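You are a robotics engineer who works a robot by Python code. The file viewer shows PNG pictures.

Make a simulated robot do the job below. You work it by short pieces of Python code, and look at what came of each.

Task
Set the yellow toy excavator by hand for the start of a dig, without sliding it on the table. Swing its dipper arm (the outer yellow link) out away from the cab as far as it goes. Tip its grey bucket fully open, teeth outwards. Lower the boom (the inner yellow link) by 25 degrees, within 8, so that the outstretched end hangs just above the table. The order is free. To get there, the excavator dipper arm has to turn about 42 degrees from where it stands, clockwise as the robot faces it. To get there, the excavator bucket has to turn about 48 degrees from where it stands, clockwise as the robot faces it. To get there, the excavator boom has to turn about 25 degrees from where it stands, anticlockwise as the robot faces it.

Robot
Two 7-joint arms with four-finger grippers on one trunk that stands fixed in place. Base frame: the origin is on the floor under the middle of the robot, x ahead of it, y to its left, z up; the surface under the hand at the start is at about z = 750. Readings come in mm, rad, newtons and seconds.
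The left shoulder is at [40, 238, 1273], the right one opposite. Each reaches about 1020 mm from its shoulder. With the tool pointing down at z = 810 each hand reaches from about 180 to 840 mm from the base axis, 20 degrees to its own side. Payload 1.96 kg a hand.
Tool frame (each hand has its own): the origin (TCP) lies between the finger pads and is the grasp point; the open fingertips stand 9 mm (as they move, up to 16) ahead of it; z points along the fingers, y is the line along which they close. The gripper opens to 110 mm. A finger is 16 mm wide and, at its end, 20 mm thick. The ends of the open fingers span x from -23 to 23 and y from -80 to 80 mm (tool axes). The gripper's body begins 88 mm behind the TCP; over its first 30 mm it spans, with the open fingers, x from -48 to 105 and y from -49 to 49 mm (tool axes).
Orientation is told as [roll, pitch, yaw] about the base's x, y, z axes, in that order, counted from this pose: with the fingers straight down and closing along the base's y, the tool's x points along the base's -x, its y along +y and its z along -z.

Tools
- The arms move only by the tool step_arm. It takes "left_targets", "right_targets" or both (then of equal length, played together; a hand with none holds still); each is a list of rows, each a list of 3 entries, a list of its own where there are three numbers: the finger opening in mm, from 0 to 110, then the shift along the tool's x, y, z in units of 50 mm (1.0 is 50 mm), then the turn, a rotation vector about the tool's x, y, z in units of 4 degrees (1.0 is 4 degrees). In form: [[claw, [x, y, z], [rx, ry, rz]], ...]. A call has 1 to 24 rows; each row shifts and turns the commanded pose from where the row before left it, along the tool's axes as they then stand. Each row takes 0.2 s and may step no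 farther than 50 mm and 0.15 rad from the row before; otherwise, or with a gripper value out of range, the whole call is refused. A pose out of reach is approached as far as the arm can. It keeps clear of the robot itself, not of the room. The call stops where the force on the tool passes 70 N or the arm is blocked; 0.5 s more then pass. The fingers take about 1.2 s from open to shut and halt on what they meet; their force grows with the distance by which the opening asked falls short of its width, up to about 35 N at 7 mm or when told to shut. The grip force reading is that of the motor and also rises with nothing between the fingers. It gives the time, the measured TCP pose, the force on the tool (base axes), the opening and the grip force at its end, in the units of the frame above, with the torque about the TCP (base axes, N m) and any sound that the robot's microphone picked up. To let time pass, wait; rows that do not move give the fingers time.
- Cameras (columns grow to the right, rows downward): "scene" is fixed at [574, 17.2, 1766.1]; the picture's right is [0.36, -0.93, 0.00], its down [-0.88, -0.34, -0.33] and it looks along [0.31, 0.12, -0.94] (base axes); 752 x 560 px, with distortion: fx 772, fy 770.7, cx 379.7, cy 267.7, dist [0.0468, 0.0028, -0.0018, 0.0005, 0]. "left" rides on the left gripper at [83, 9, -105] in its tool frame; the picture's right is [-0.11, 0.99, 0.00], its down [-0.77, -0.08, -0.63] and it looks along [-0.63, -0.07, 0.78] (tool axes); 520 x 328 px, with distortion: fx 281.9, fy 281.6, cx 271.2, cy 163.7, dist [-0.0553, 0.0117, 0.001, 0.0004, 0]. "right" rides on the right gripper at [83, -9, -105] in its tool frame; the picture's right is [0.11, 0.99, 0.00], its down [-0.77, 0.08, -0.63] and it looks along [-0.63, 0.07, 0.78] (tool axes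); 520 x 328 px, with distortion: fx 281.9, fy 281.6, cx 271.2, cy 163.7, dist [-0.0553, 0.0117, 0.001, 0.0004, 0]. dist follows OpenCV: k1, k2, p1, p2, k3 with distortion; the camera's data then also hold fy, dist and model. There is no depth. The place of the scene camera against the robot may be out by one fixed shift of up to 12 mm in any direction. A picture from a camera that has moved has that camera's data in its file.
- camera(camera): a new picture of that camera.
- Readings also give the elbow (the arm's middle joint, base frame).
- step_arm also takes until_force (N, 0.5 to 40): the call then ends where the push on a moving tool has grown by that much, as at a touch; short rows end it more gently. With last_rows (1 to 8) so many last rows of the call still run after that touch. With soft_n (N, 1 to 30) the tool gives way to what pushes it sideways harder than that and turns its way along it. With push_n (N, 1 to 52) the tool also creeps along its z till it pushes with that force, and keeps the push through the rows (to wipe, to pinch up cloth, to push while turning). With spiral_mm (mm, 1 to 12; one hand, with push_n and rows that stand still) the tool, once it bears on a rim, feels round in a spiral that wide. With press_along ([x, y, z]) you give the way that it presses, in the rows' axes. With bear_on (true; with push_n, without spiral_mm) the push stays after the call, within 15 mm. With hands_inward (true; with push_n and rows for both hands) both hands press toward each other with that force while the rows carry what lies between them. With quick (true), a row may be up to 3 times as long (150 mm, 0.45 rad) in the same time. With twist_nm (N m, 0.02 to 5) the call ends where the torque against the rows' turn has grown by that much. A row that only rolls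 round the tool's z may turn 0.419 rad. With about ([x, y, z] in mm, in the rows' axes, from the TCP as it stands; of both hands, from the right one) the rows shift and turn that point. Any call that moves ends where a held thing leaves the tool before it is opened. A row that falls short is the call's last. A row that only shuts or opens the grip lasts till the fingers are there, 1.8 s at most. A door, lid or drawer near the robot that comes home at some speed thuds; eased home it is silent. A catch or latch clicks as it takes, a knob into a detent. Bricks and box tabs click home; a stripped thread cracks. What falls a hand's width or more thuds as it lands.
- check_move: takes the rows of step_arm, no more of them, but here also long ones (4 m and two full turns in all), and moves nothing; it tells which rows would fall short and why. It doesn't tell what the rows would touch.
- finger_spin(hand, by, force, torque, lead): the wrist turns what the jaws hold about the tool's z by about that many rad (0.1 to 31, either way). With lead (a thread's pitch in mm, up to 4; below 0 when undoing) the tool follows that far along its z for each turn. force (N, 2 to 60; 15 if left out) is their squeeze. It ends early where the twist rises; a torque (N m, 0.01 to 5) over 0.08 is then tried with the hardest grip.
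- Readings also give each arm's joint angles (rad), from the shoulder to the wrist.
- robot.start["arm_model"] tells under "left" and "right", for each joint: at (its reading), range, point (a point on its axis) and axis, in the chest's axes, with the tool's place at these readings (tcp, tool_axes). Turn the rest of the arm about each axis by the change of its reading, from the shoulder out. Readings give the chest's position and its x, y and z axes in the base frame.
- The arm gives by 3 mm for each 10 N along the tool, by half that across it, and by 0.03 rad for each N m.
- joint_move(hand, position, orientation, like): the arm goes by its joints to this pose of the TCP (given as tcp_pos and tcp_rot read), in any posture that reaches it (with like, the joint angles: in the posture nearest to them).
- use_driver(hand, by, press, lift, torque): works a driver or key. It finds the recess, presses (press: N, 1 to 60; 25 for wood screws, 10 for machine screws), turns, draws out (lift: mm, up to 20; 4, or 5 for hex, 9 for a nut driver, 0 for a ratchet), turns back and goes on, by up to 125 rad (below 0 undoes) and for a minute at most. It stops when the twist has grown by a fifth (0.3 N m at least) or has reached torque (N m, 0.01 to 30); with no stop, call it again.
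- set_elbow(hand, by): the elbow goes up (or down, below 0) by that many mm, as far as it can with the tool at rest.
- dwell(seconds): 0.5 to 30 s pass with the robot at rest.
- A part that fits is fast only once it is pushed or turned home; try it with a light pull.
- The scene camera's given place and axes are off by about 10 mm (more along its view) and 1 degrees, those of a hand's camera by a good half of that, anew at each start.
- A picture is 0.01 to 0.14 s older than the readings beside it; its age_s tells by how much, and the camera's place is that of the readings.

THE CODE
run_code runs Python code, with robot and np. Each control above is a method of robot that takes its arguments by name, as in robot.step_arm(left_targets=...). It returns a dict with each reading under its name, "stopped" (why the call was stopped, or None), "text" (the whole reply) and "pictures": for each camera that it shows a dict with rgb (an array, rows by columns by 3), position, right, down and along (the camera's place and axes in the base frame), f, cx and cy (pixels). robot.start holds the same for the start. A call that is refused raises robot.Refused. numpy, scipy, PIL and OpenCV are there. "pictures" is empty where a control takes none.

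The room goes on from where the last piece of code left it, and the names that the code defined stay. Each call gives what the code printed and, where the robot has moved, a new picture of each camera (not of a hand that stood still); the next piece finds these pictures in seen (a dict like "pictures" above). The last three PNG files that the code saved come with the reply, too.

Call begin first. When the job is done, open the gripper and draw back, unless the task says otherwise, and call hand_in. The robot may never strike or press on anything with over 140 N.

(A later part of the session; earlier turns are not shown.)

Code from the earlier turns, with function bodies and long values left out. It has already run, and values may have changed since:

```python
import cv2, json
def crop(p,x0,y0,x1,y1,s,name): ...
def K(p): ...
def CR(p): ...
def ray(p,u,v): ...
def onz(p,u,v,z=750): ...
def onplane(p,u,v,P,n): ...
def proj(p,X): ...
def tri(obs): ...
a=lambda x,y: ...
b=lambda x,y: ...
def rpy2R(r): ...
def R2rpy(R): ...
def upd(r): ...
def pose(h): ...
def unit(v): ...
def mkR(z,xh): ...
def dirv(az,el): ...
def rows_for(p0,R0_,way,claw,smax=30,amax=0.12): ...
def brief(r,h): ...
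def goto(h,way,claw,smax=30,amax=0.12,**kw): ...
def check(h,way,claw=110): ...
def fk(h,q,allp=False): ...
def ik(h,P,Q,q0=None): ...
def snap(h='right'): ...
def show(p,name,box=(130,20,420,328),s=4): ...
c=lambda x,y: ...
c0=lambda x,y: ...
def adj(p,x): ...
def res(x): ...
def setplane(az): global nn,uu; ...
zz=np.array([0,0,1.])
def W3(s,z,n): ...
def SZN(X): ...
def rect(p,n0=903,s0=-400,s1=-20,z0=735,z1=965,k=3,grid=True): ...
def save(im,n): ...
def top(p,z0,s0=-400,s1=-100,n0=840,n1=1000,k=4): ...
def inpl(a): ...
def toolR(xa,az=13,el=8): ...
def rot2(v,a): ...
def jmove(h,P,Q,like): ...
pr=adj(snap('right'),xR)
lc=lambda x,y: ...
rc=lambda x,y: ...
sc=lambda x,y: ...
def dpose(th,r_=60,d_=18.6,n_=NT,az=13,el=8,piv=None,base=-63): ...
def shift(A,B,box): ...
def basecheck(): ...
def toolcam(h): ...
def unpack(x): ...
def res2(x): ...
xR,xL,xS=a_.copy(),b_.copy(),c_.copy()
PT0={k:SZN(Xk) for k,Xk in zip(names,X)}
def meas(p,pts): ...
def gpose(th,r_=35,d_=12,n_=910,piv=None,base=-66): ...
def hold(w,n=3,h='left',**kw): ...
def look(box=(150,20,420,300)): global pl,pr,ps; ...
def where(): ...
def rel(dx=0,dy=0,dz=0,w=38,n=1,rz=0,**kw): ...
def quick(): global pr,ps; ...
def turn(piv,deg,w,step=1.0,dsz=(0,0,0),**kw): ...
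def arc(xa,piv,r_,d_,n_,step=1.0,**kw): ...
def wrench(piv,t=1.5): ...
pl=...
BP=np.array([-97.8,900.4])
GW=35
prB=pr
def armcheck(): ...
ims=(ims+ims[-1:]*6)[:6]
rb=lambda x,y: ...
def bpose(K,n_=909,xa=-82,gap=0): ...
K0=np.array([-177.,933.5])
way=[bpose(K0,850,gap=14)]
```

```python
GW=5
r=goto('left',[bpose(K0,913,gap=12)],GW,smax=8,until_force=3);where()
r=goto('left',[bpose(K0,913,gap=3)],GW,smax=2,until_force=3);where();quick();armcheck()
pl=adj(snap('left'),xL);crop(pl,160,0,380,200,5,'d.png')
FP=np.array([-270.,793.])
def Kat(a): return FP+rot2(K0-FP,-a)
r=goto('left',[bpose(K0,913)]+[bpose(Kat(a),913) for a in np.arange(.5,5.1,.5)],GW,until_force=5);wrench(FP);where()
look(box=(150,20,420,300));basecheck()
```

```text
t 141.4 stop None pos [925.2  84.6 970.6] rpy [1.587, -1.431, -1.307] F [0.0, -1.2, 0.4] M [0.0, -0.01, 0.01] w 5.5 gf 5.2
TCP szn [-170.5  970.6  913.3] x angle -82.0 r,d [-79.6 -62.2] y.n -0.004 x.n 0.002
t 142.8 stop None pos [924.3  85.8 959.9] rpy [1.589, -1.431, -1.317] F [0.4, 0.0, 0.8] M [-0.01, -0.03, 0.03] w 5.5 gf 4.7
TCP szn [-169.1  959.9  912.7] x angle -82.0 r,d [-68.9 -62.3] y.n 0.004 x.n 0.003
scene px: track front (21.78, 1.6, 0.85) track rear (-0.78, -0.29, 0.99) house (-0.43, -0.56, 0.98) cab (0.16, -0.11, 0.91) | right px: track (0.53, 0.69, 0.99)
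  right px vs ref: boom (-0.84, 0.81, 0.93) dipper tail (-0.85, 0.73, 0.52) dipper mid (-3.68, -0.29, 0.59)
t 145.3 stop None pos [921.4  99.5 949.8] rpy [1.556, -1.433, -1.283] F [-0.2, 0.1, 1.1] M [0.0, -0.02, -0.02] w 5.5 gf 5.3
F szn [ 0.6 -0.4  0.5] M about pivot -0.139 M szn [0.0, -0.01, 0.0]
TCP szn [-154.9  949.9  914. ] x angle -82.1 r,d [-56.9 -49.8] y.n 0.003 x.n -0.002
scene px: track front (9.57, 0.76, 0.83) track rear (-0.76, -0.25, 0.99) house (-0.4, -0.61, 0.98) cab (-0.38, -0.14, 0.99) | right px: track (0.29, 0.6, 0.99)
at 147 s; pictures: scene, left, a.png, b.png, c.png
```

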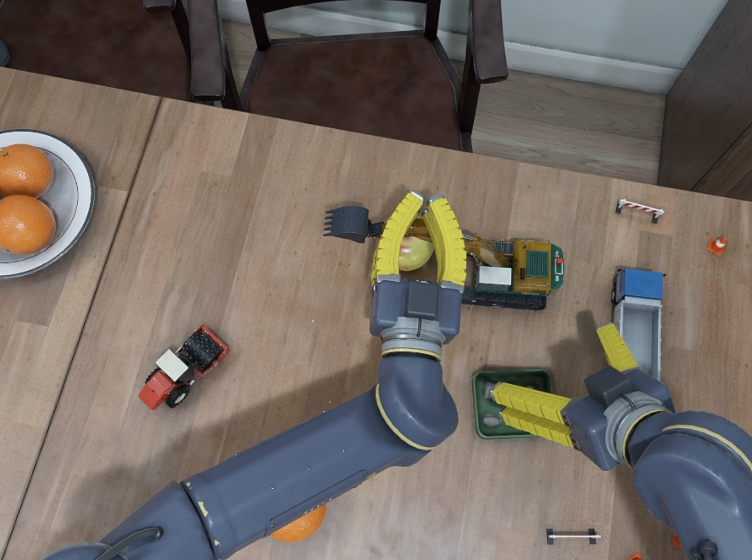

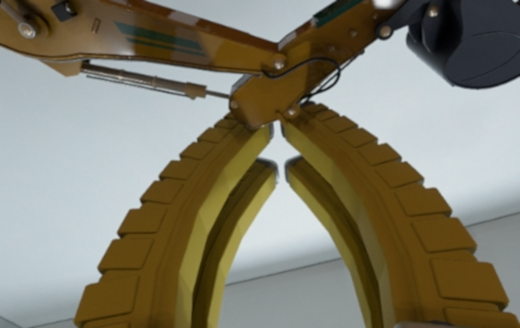

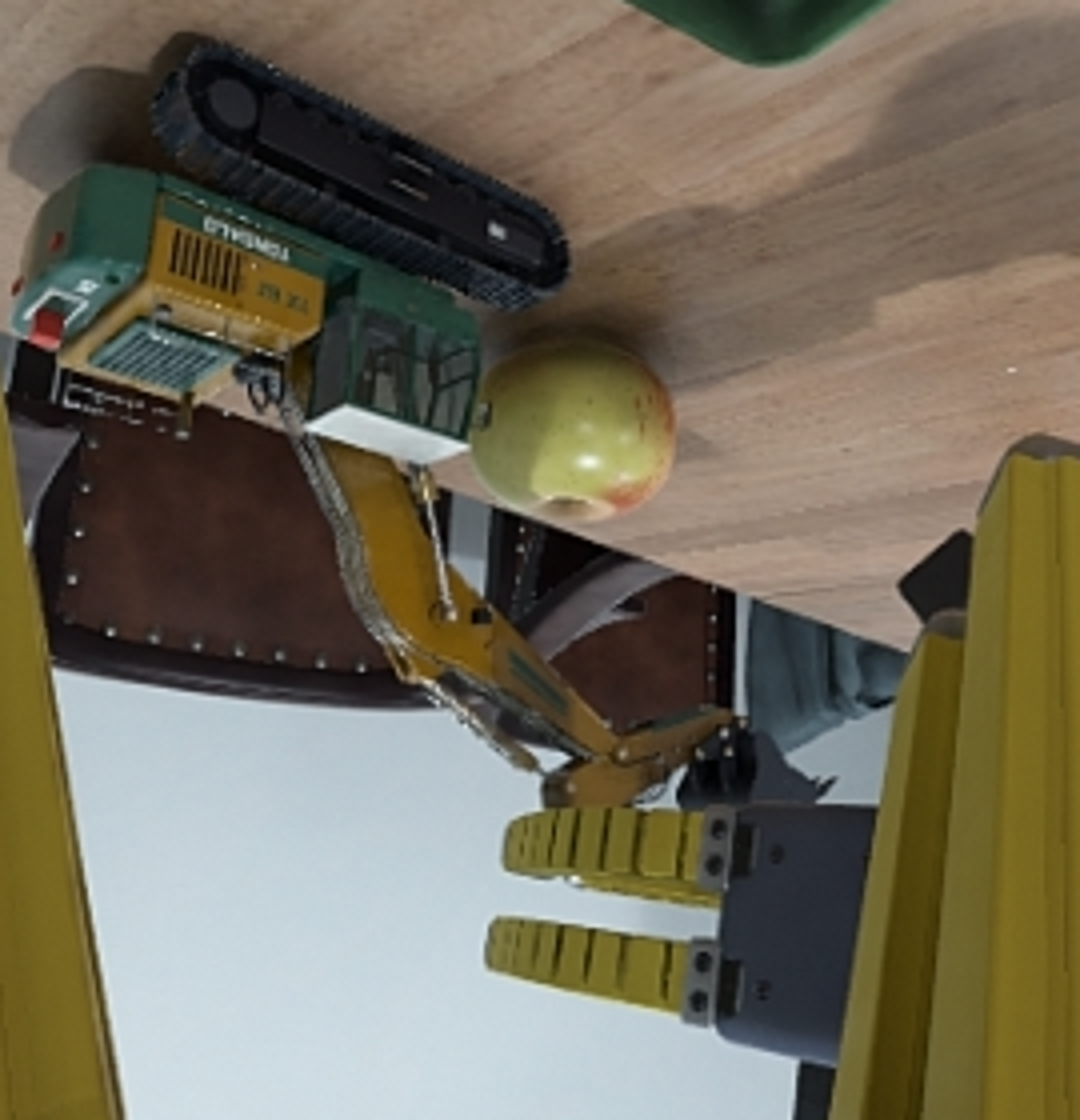

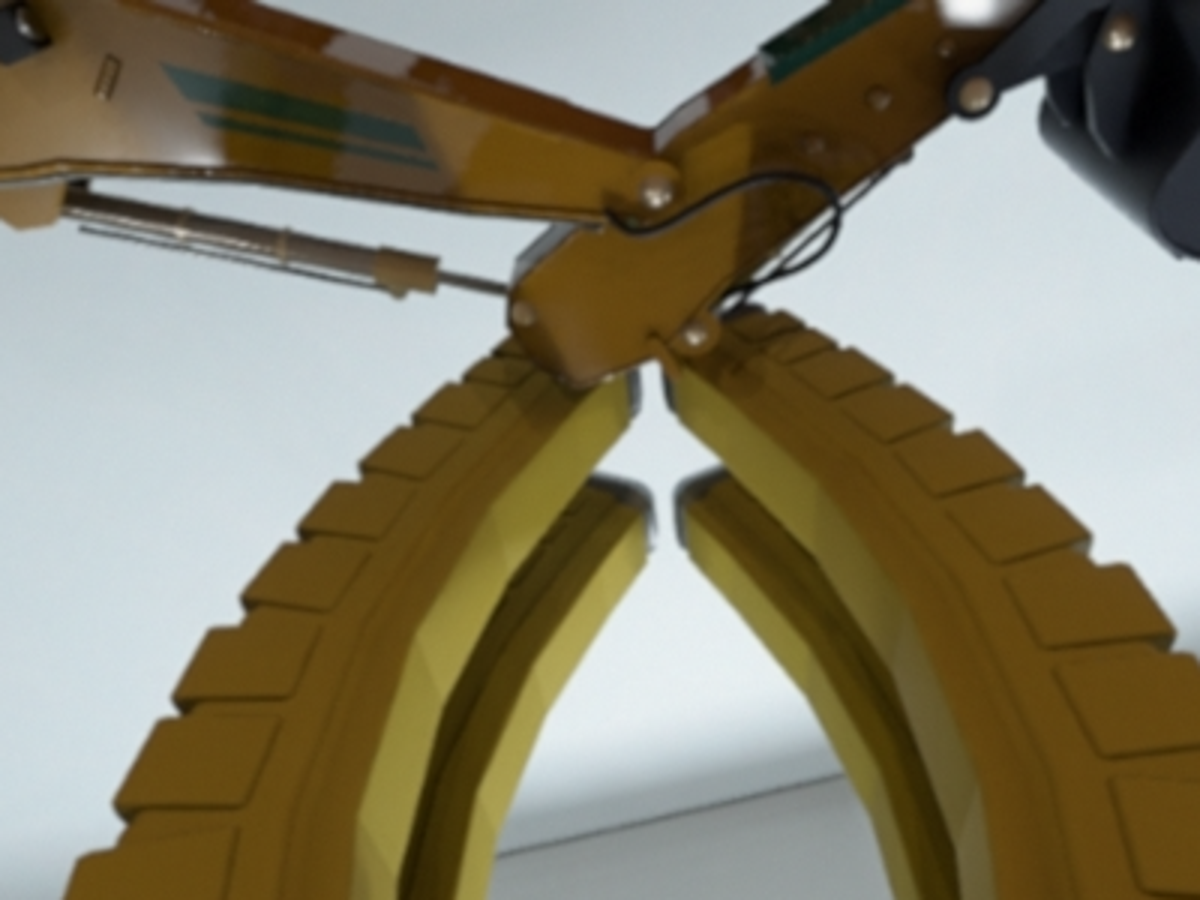

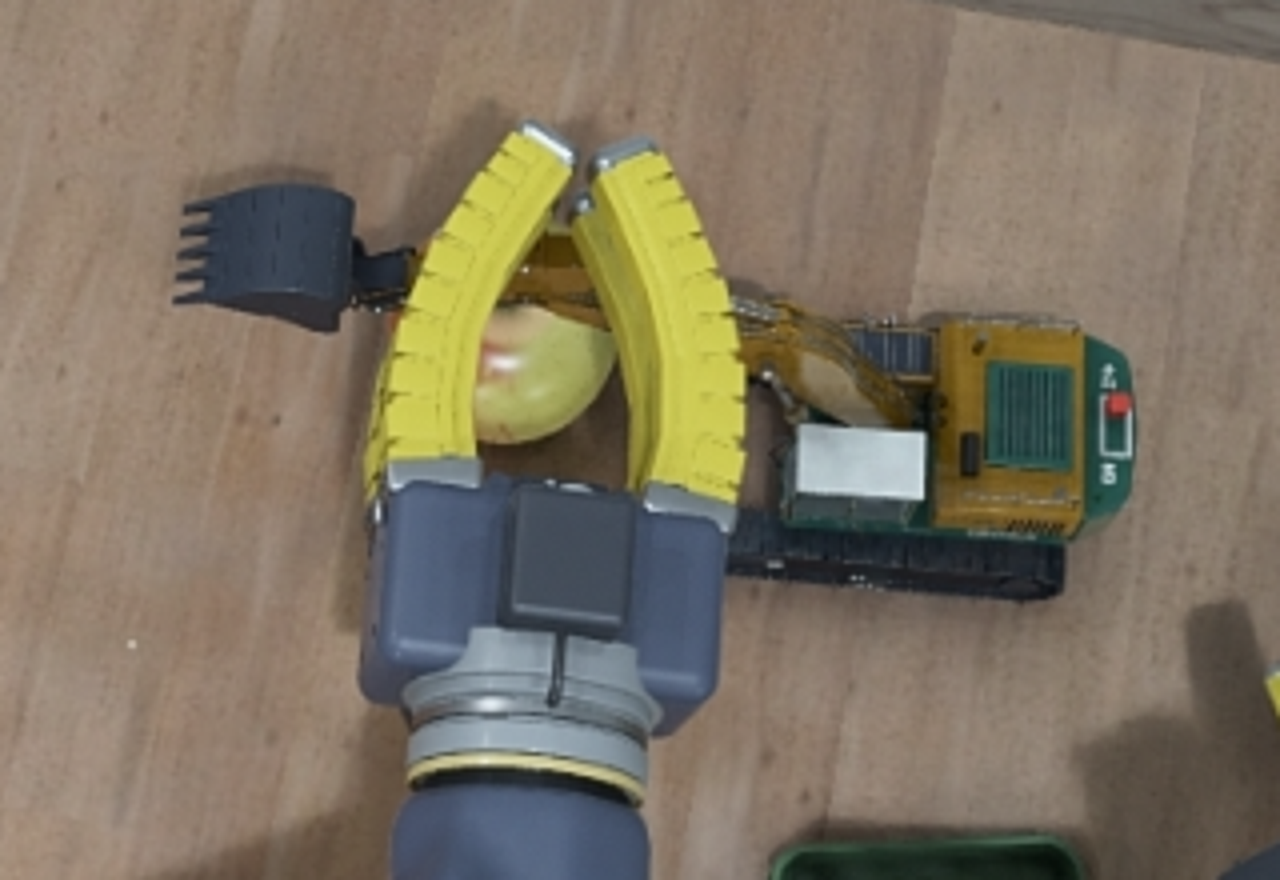

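```python
r=goto('left',[bpose(Kat(a),913) for a in np.arange(5.5,15.1,.5)],GW,until_force=5);wrench(FP);where()
look(box=(150,20,420,300));basecheck();crop(pl,0,0,520,200,2.5,'b.png')
```

```text
t 151.1 stop None pos [915.1 117.7 928.7] rpy [1.558, -1.433, -1.285] F [0.5, -0.3, 0.3] M [0.0, 0.01, -0.04] w 5.5 gf 5.2
F szn [-0.4 -0.5 -0.9] M about pivot -0.009 M szn [-0.0, 0.01, 0.01]
TCP szn [-135.9  928.9  912.7] x angle -82.1 r,d [-33.5 -33.9] y.n 0.003 x.n -0.002
scene px: track front (-0.4, -0.5, 0.98) track rear (-0.77, -0.37, 0.98) house (-0.37, -0.79, 0.98) cab (-0.16, -0.13, 0.98) | right px: track (0.15, 0.6, 0.99)
at 153 s; pictures: scene, left, a.png, c.png, b.png
```

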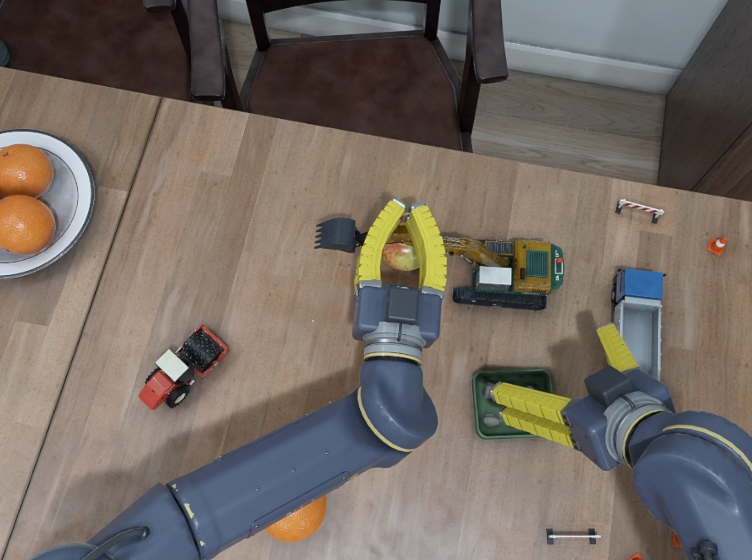

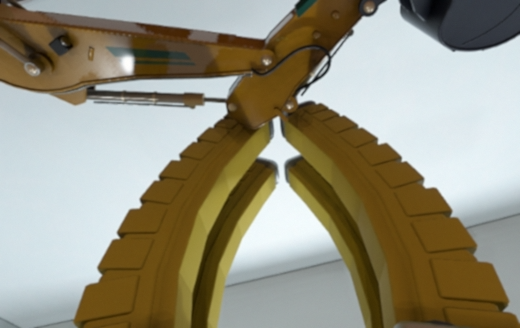

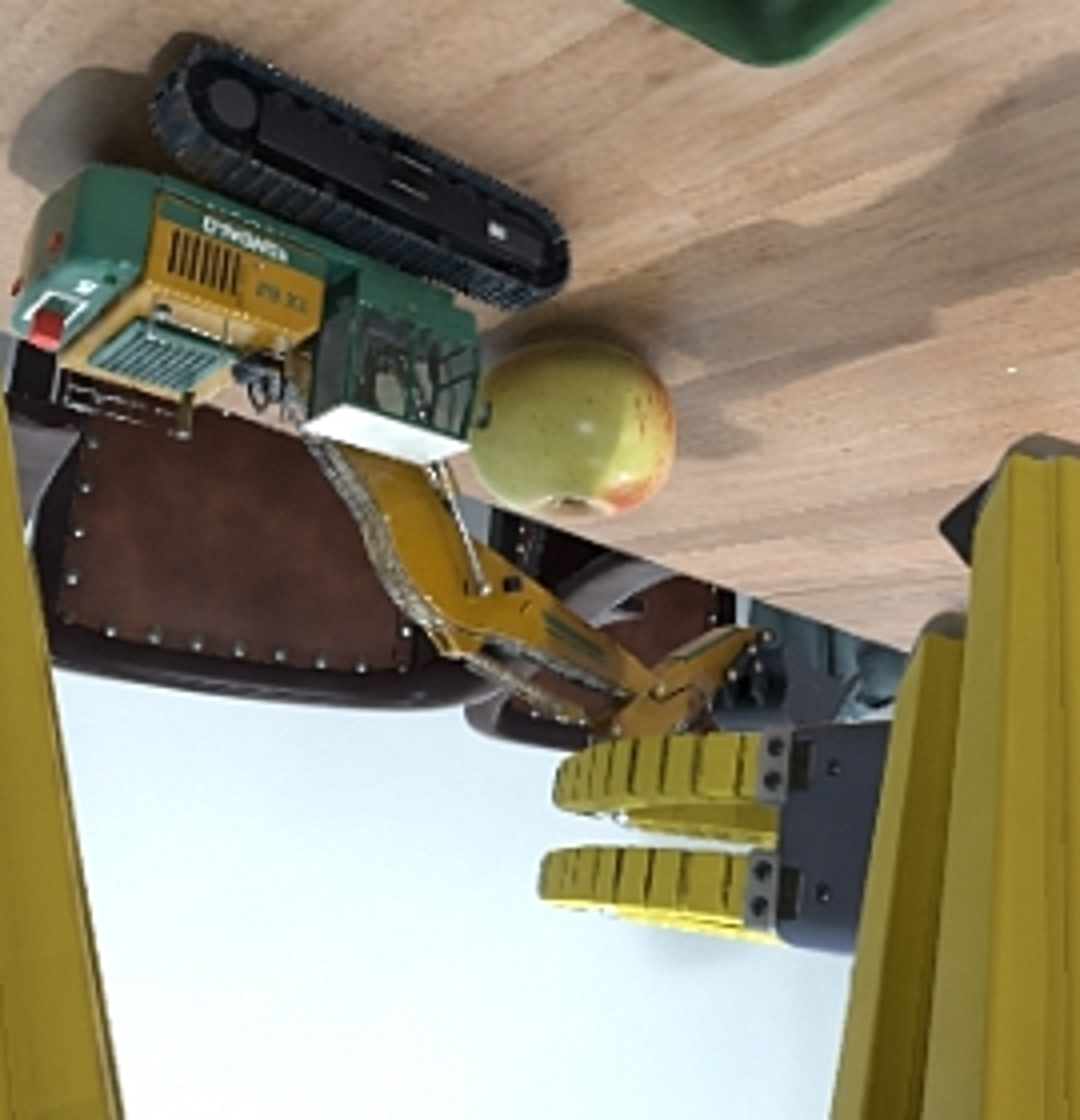

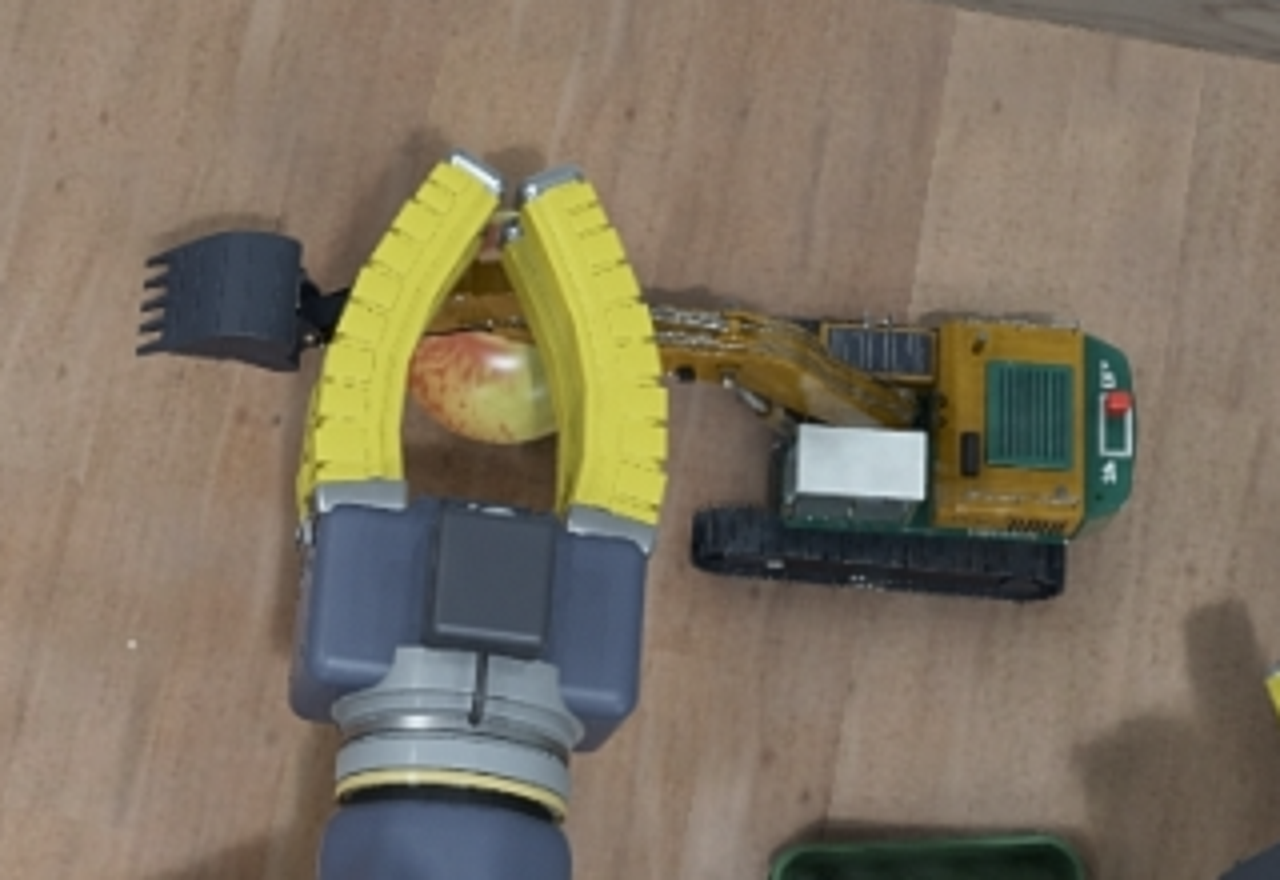

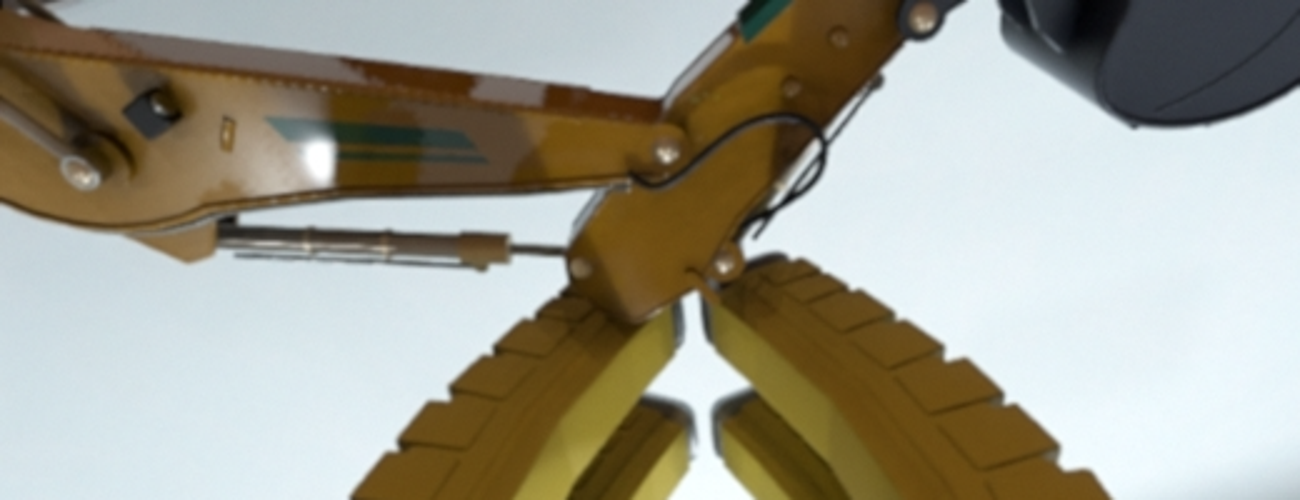

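```python
ld=lambda x,y:(x/2.5-.5,y/2.5-.5)
o=meas(pl,{'dip_pin':ld(666,152),'boom_cyl':ld(78,172),'lamp':ld(152,112),'dip_tail':ld(581,268)})
o2=meas(pr,{'dip_pin':rc(659,691),'boom_cyl':rc(484,590),'lamp':rc(513,584),'link_pin':rc(756,649),'buck_pin':rc(769,636)})
def pivot(o):
    A=np.array([PT0[k][:2] for k in('dip_pin','boom_cyl','lamp')]);B=np.array([o[k] for k in('dip_pin','boom_cyl','lamp')])
    a=A-A.mean(0);b=B-B.mean(0);th=np.arctan2((a[:,0]*b[:,1]-a[:,1]*b[:,0]).sum(),(a*b).sum());R=np.array([[np.cos(th),-np.sin(th)],[np.sin(th),np.cos(th)]])
    print('angle %.1f pivot'%np.degrees(th),np.linalg.solve(np.eye(2)-R,B.mean(0)-R@A.mean(0)))
pivot(o);pivot(o2)
```

```text
dip_pin [-132.6  877.9] moved [ 25.1 -32.1]
   boom_cyl [-214.5  857.4] moved [ 14.8 -13.8]
   lamp [-200.7  853.5] moved [ 15.8 -16.5]
   dip_tail [-150.9  893.3] moved [ 12.8 -39.3]
   BOOM boom_cyl dip_pin turn -14.4 len 84.5 (81.5)
   dip_pin [-131.1  876.3] moved [ 26.6 -33.7]
   boom_cyl [-211.8  857.3] moved [ 17.5 -13.9]
   lamp [-198.4  852.6] moved [ 18.1 -17.5]
   link_pin [-81.1 854.6] moved [ 48.7 -12.8]
   buck_pin [-73.4 848.5] moved [52.7 -9.9]
   BOOM boom_cyl dip_pin turn -15.2 len 82.9 (81.5)
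   DIPPER dip_pin link_pin turn 33.3 len 54.5 (51.0)
   DIPPER dip_pin buck_pin turn 32.8 len 64.1 (60.6)
angle -14.4 pivot [-274.3  799.9]
angle -15.0 pivot [-273.1  794.3]
at 153 s; pictures: none, as the robot has not moved
```

```python
r=goto('left',[bpose(Kat(a),913) for a in np.arange(15.5,25.6,.5)],GW,until_force=5);wrench(FP);where()
look(box=(150,20,420,300));basecheck();crop(pl,0,0,520,200,2.5,'b.png')
```

```text
t 157.2 stop None pos [910.5 136.7 904.7] rpy [1.56, -1.431, -1.276] F [0.5, 0.1, 0.5] M [0.0, -0.03, -0.02] w 5.5 gf 5.5
F szn [-0.8  0.3 -0. ] M about pivot 0.131 M szn [0.01, 0.01, -0.01]
TCP szn [-116.6  904.8  913.4] x angle -82.0 r,d [ -7. -18.] y.n -0.008 x.n -0.002
scene px: track front (-0.54, -0.51, 0.98) track rear (-0.68, -0.42, 0.98) house (-0.37, -0.91, 0.98) cab (-0.1, -0.24, 0.98) | right px: track (0.14, 0.59, 0.99)
at 159 s; pictures: scene, left, a.png, c.png, b.png
```

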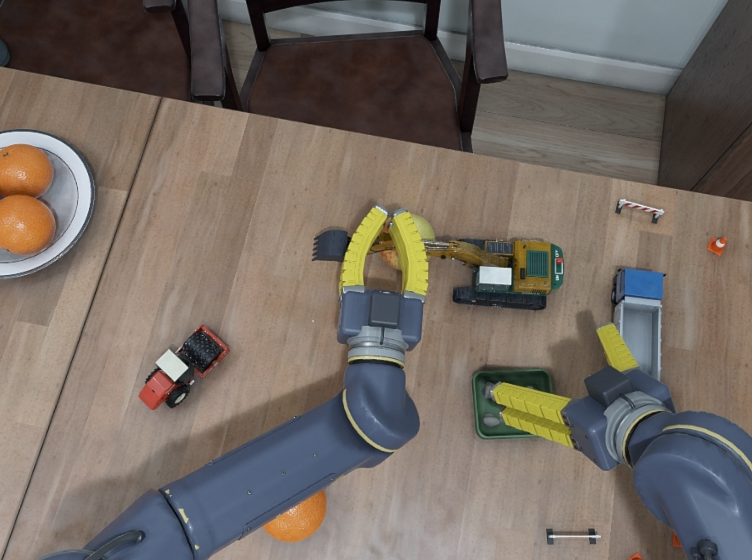

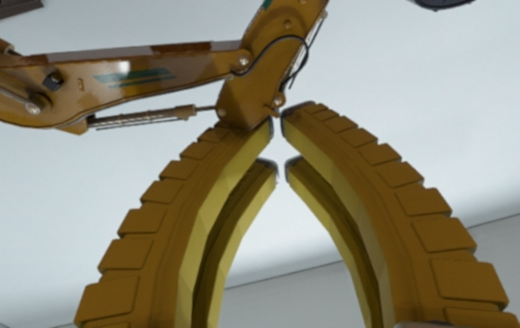

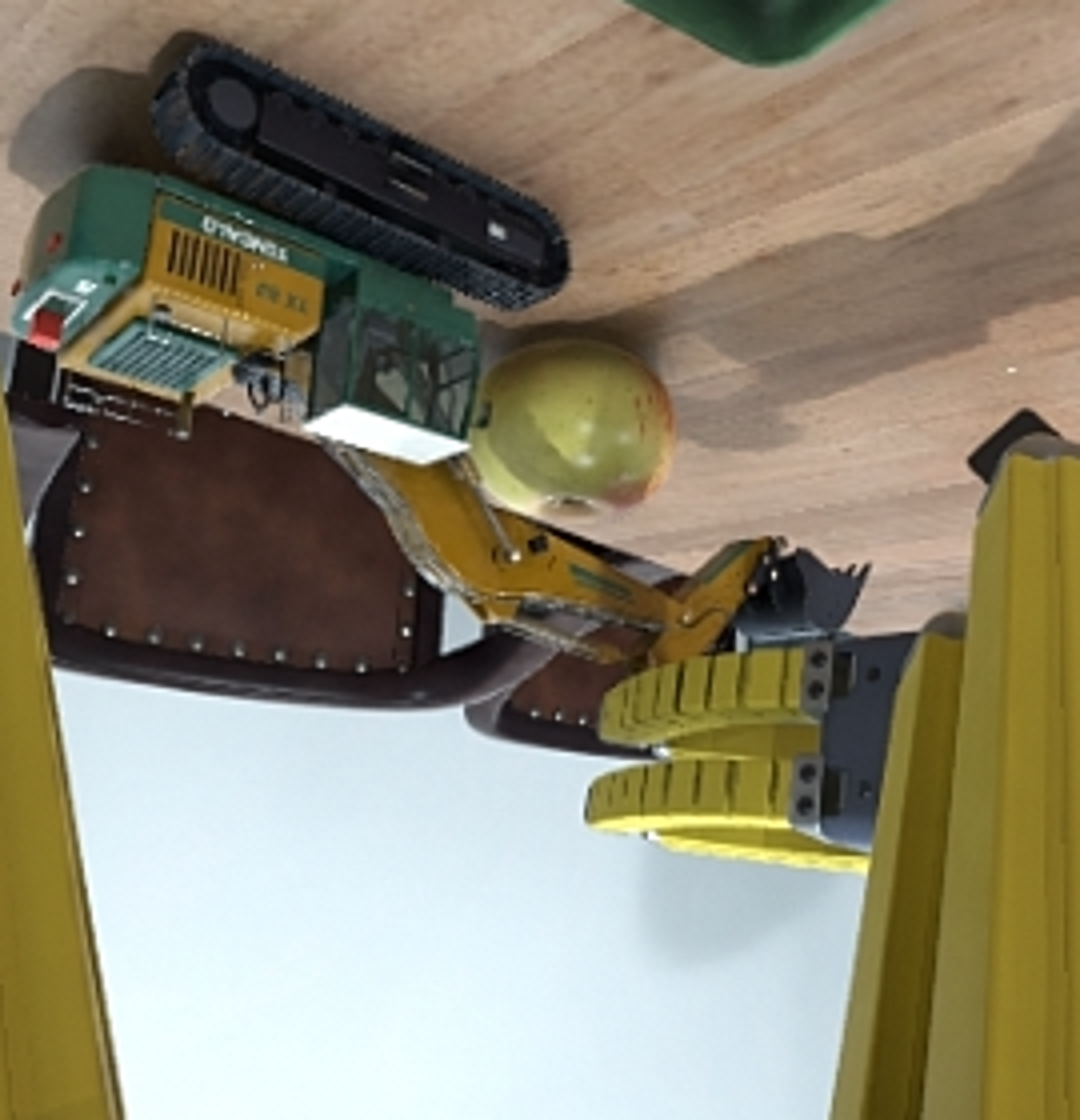

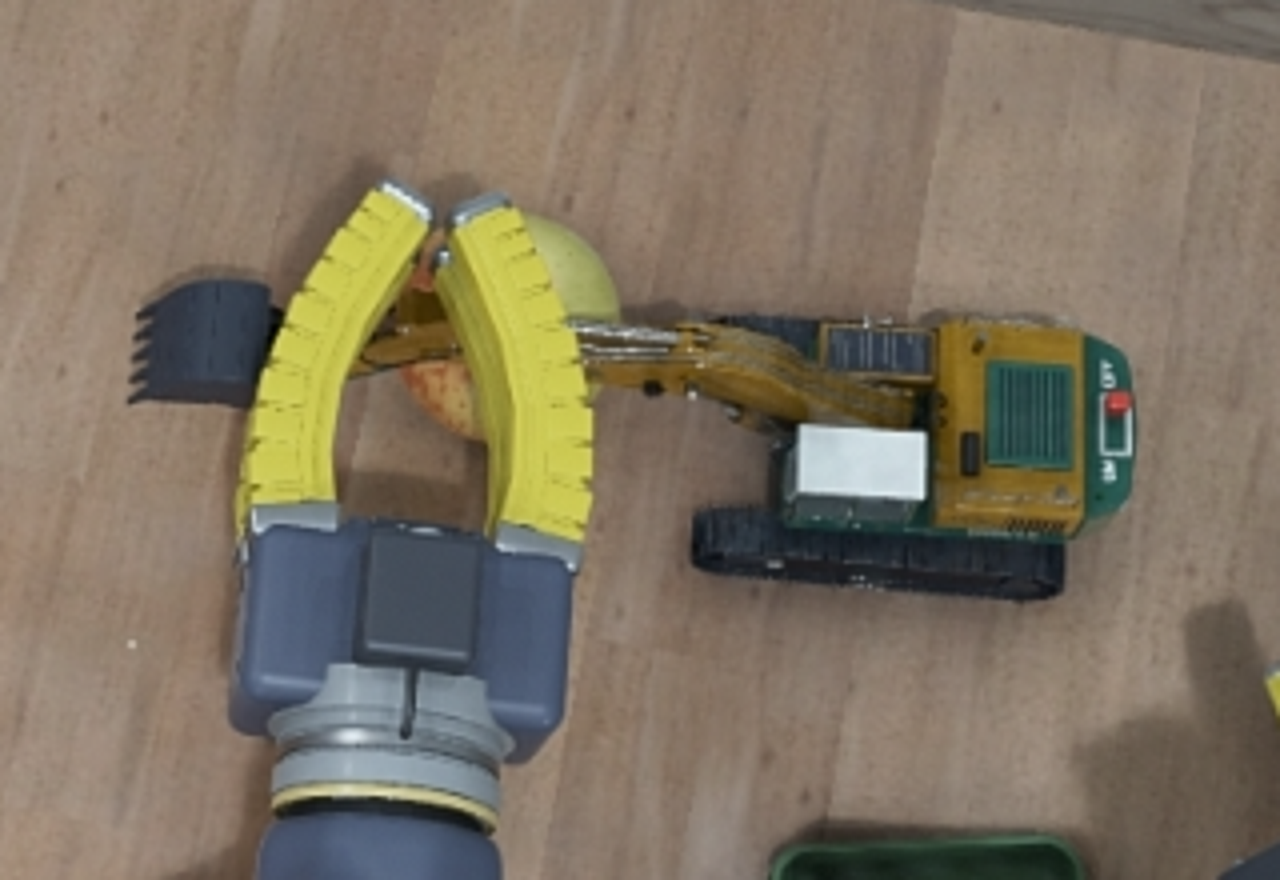

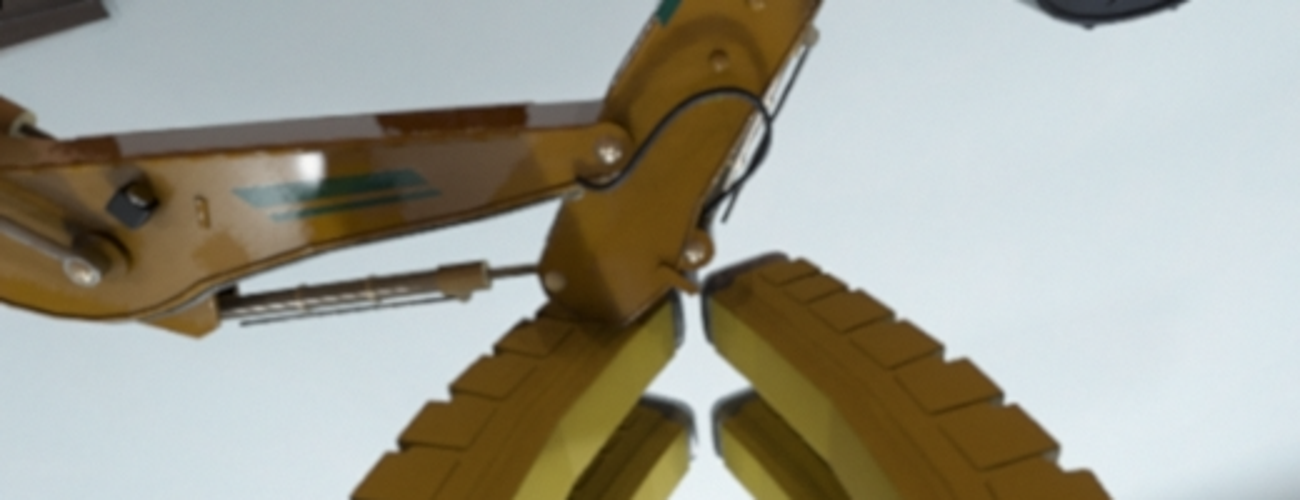

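```python
o=meas(pl,{'dip_pin':ld(609,151),'boom_cyl':ld(80,270),'lamp':ld(129,205),'dip_tail':ld(555,281)});pivot(o)
P,Q=pose('left')
r=goto('left',[(P+zz*25,Q)],GW,smax=6)
r=goto('left',[(P+zz*50-nn*90,Q),(np.array([740,300,1060.]),Q)],GW,smax=25)
hold(110,6)
r=goto('right',[([800,20,890],mkR(dirv(25,50),[0,0,-1])),([795,60,865],mkR(dirv(16,52),[0,0,-1]))],110,smax=20,amax=.08)
pr=adj(snap('right'),xR);prF=pr
show(pr,'a.png',box=(130,20,420,280))
save(rect(pr,n0=906,s0=-330,s1=10,z0=740,z1=920,k=3.5),'b.png')
```

```text
dip_pin [-119.2  850.8] moved [ 38.6 -59.3]
   boom_cyl [-203.5  845.5] moved [ 25.9 -25.8]
   lamp [-191.2  839.2] moved [ 25.3 -30.8]
   dip_tail [-134.4  869.4] moved [ 29.4 -63.2]
   BOOM boom_cyl dip_pin turn -24.8 len 84.5 (81.5)
angle -24.9 pivot [-273.6  796.8]
t 160.1 stop None pos [910.5 136.6 930.1] rpy [1.556, -1.431, -1.275] F [-0.1, -0.2, 0.2] M [0.0, -0.01, 0.03] w 5.5 gf 5.3
t 163.3 stop None pos [ 738.6  299.7 1059.8] rpy [1.583, -1.432, -1.301] F [0.2, -0.4, 0.3] M [0.05, -0.03, 0.02] w 5.5 gf 5.3
t 165.8 stop None pos [ 738.6  300.1 1059.6] rpy [1.59, -1.433, -1.309] F [0.2, -0.1, -0.2] M [-0.01, -0.01, -0.02] w 109.7 gf 0.2
t 168.3 stop None pos [794.9  61.3 866.1] rpy [-0.003, -0.66, 0.283] F [-0.8, 0.8, -1.0] M [0.01, -0.02, 0.03] w 110.2 gf 0.1
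at 168 s; pictures: scene, right, left, a.png, b.png
```

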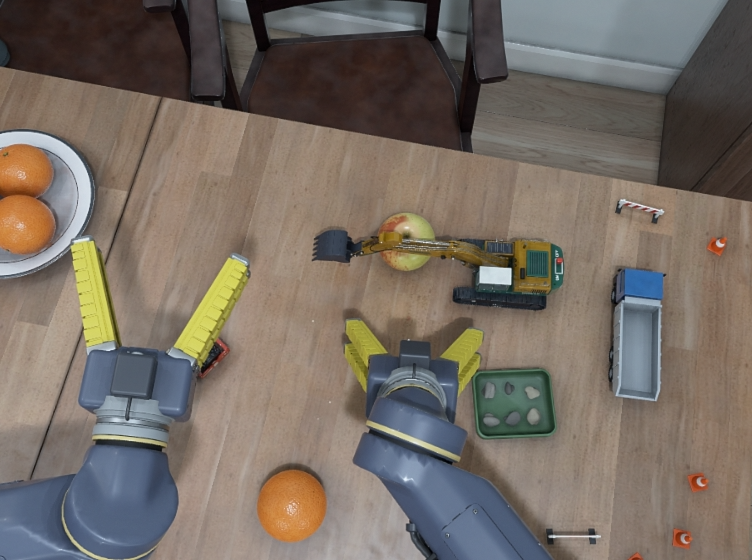

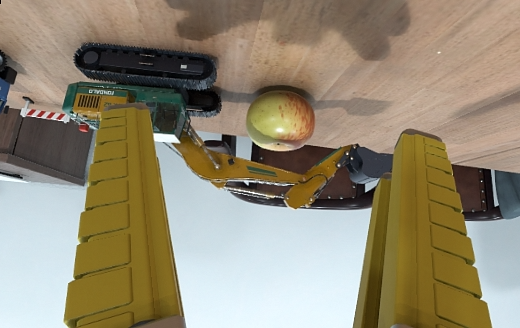

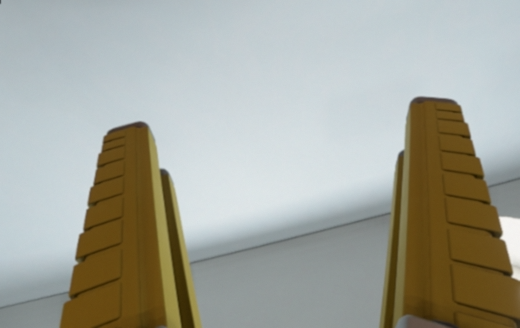

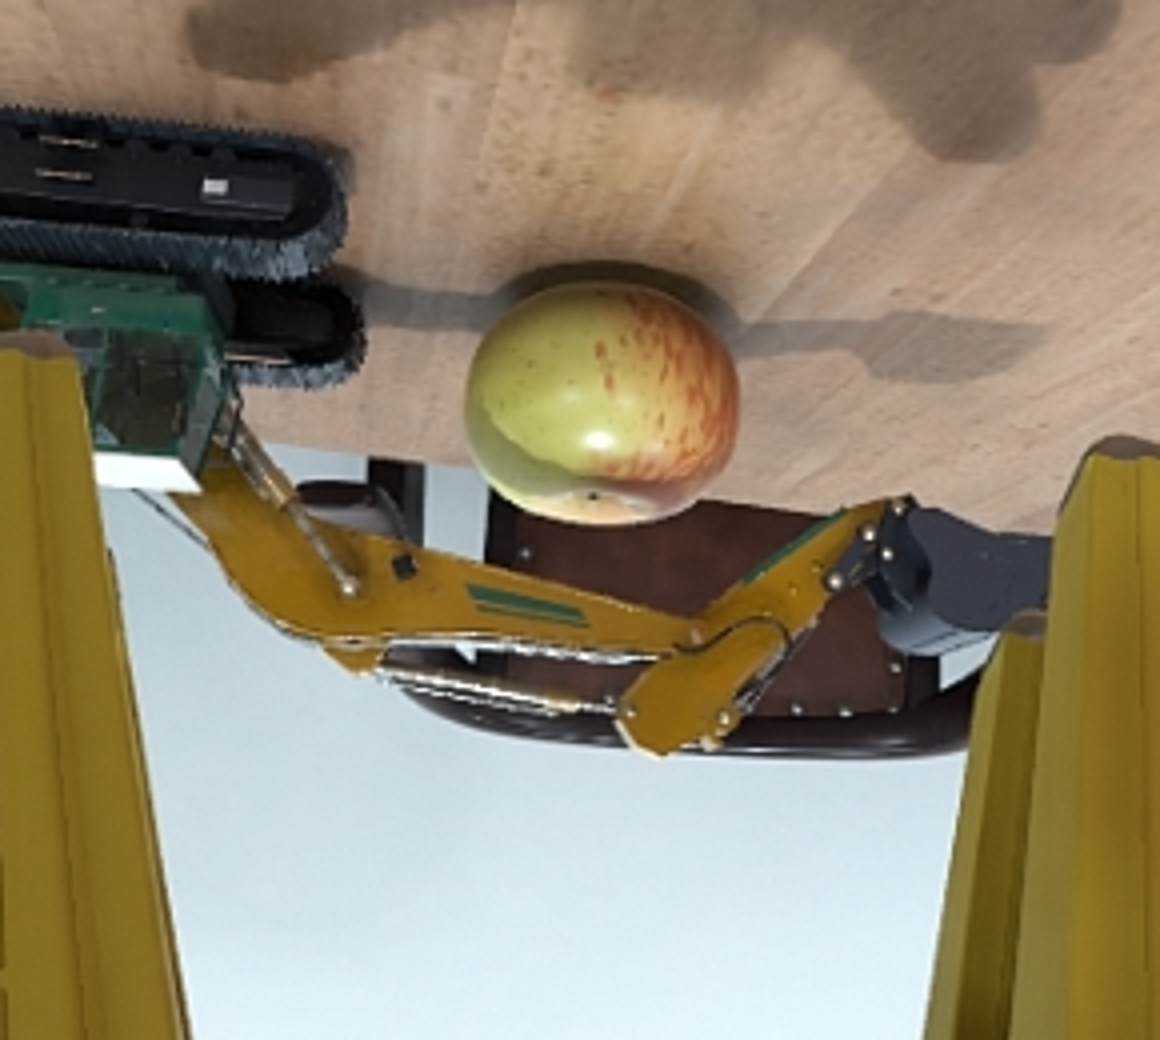

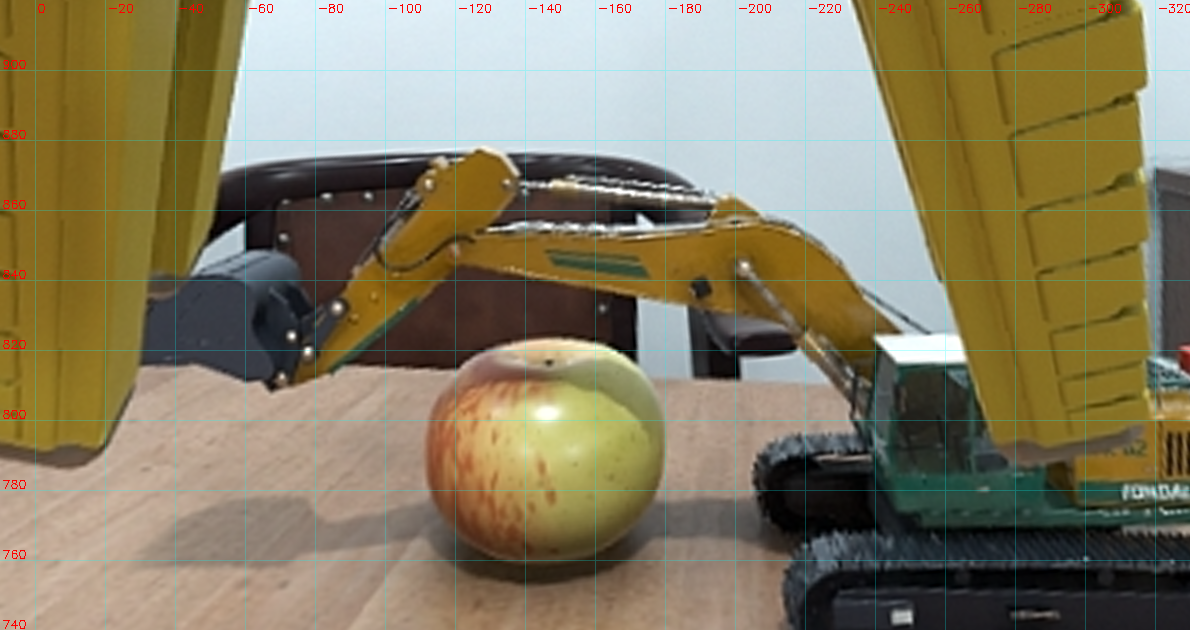

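```python
o=meas(pr,{'dip_pin':c(697,636),'boom_cyl':c(348,587),'lamp':c(405,566),'dip_tail':c(629,711),'link_pin':c(868,535),'buck_pin':c(899,509),'buck_pin2':c(887,553)});pivot(o)
r=goto('right',[([760,90,868],mkR(dirv(18,52),[0,0,-1]))],110,smax=20,amax=.08)
pA=adj(snap('right'),xR)
upd(robot.dwell(seconds=10))
pr=adj(snap('right'),xR)
print('sag px over 10 s',shift(pA,pr,(290,130,370,190)))
show(pr,'a.png',box=(130,20,420,280))
save(rect(pr,n0=904,s0=-330,s1=10,z0=740,z1=920,k=3.5),'b.png')
```

```text
dip_pin [-119.8  848.4] moved [ 37.9 -61.6]
   boom_cyl [-202.3  844.7] moved [ 27.1 -26.5]
   lamp [-190.   837.9] moved [ 26.4 -32.2]
   dip_tail [-134.9  867.3] moved [ 28.9 -65.3]
   link_pin [-78.3 819.8] moved [ 51.5 -47.6]
   buck_pin [-70.4 812.3] moved [ 55.7 -46.1]
   buck_pin2 [-73.4 823.9] moved [ 41.5 -39.9]
   BOOM boom_cyl dip_pin turn -25.9 len 82.5 (81.5)
   DIPPER dip_pin link_pin turn 22.2 len 50.4 (51.0)
   DIPPER dip_tail link_pin turn 22.5 len 73.8 (73.5)
   DIPPER dip_pin buck_pin turn 22.4 len 61.2 (60.6)
angle -25.8 pivot [-273.6  797.1]
t 169.3 stop None pos [760.   90.2 866. ] rpy [0.007, -0.66, 0.309] F [1.1, 0.1, -1.3] M [0.01, 0.03, 0.01] w 110.2 gf 0.0
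sag px over 10 s (-0.17, 0.03, 1.0)
at 179 s; pictures: scene, right, a.png, b.png
```

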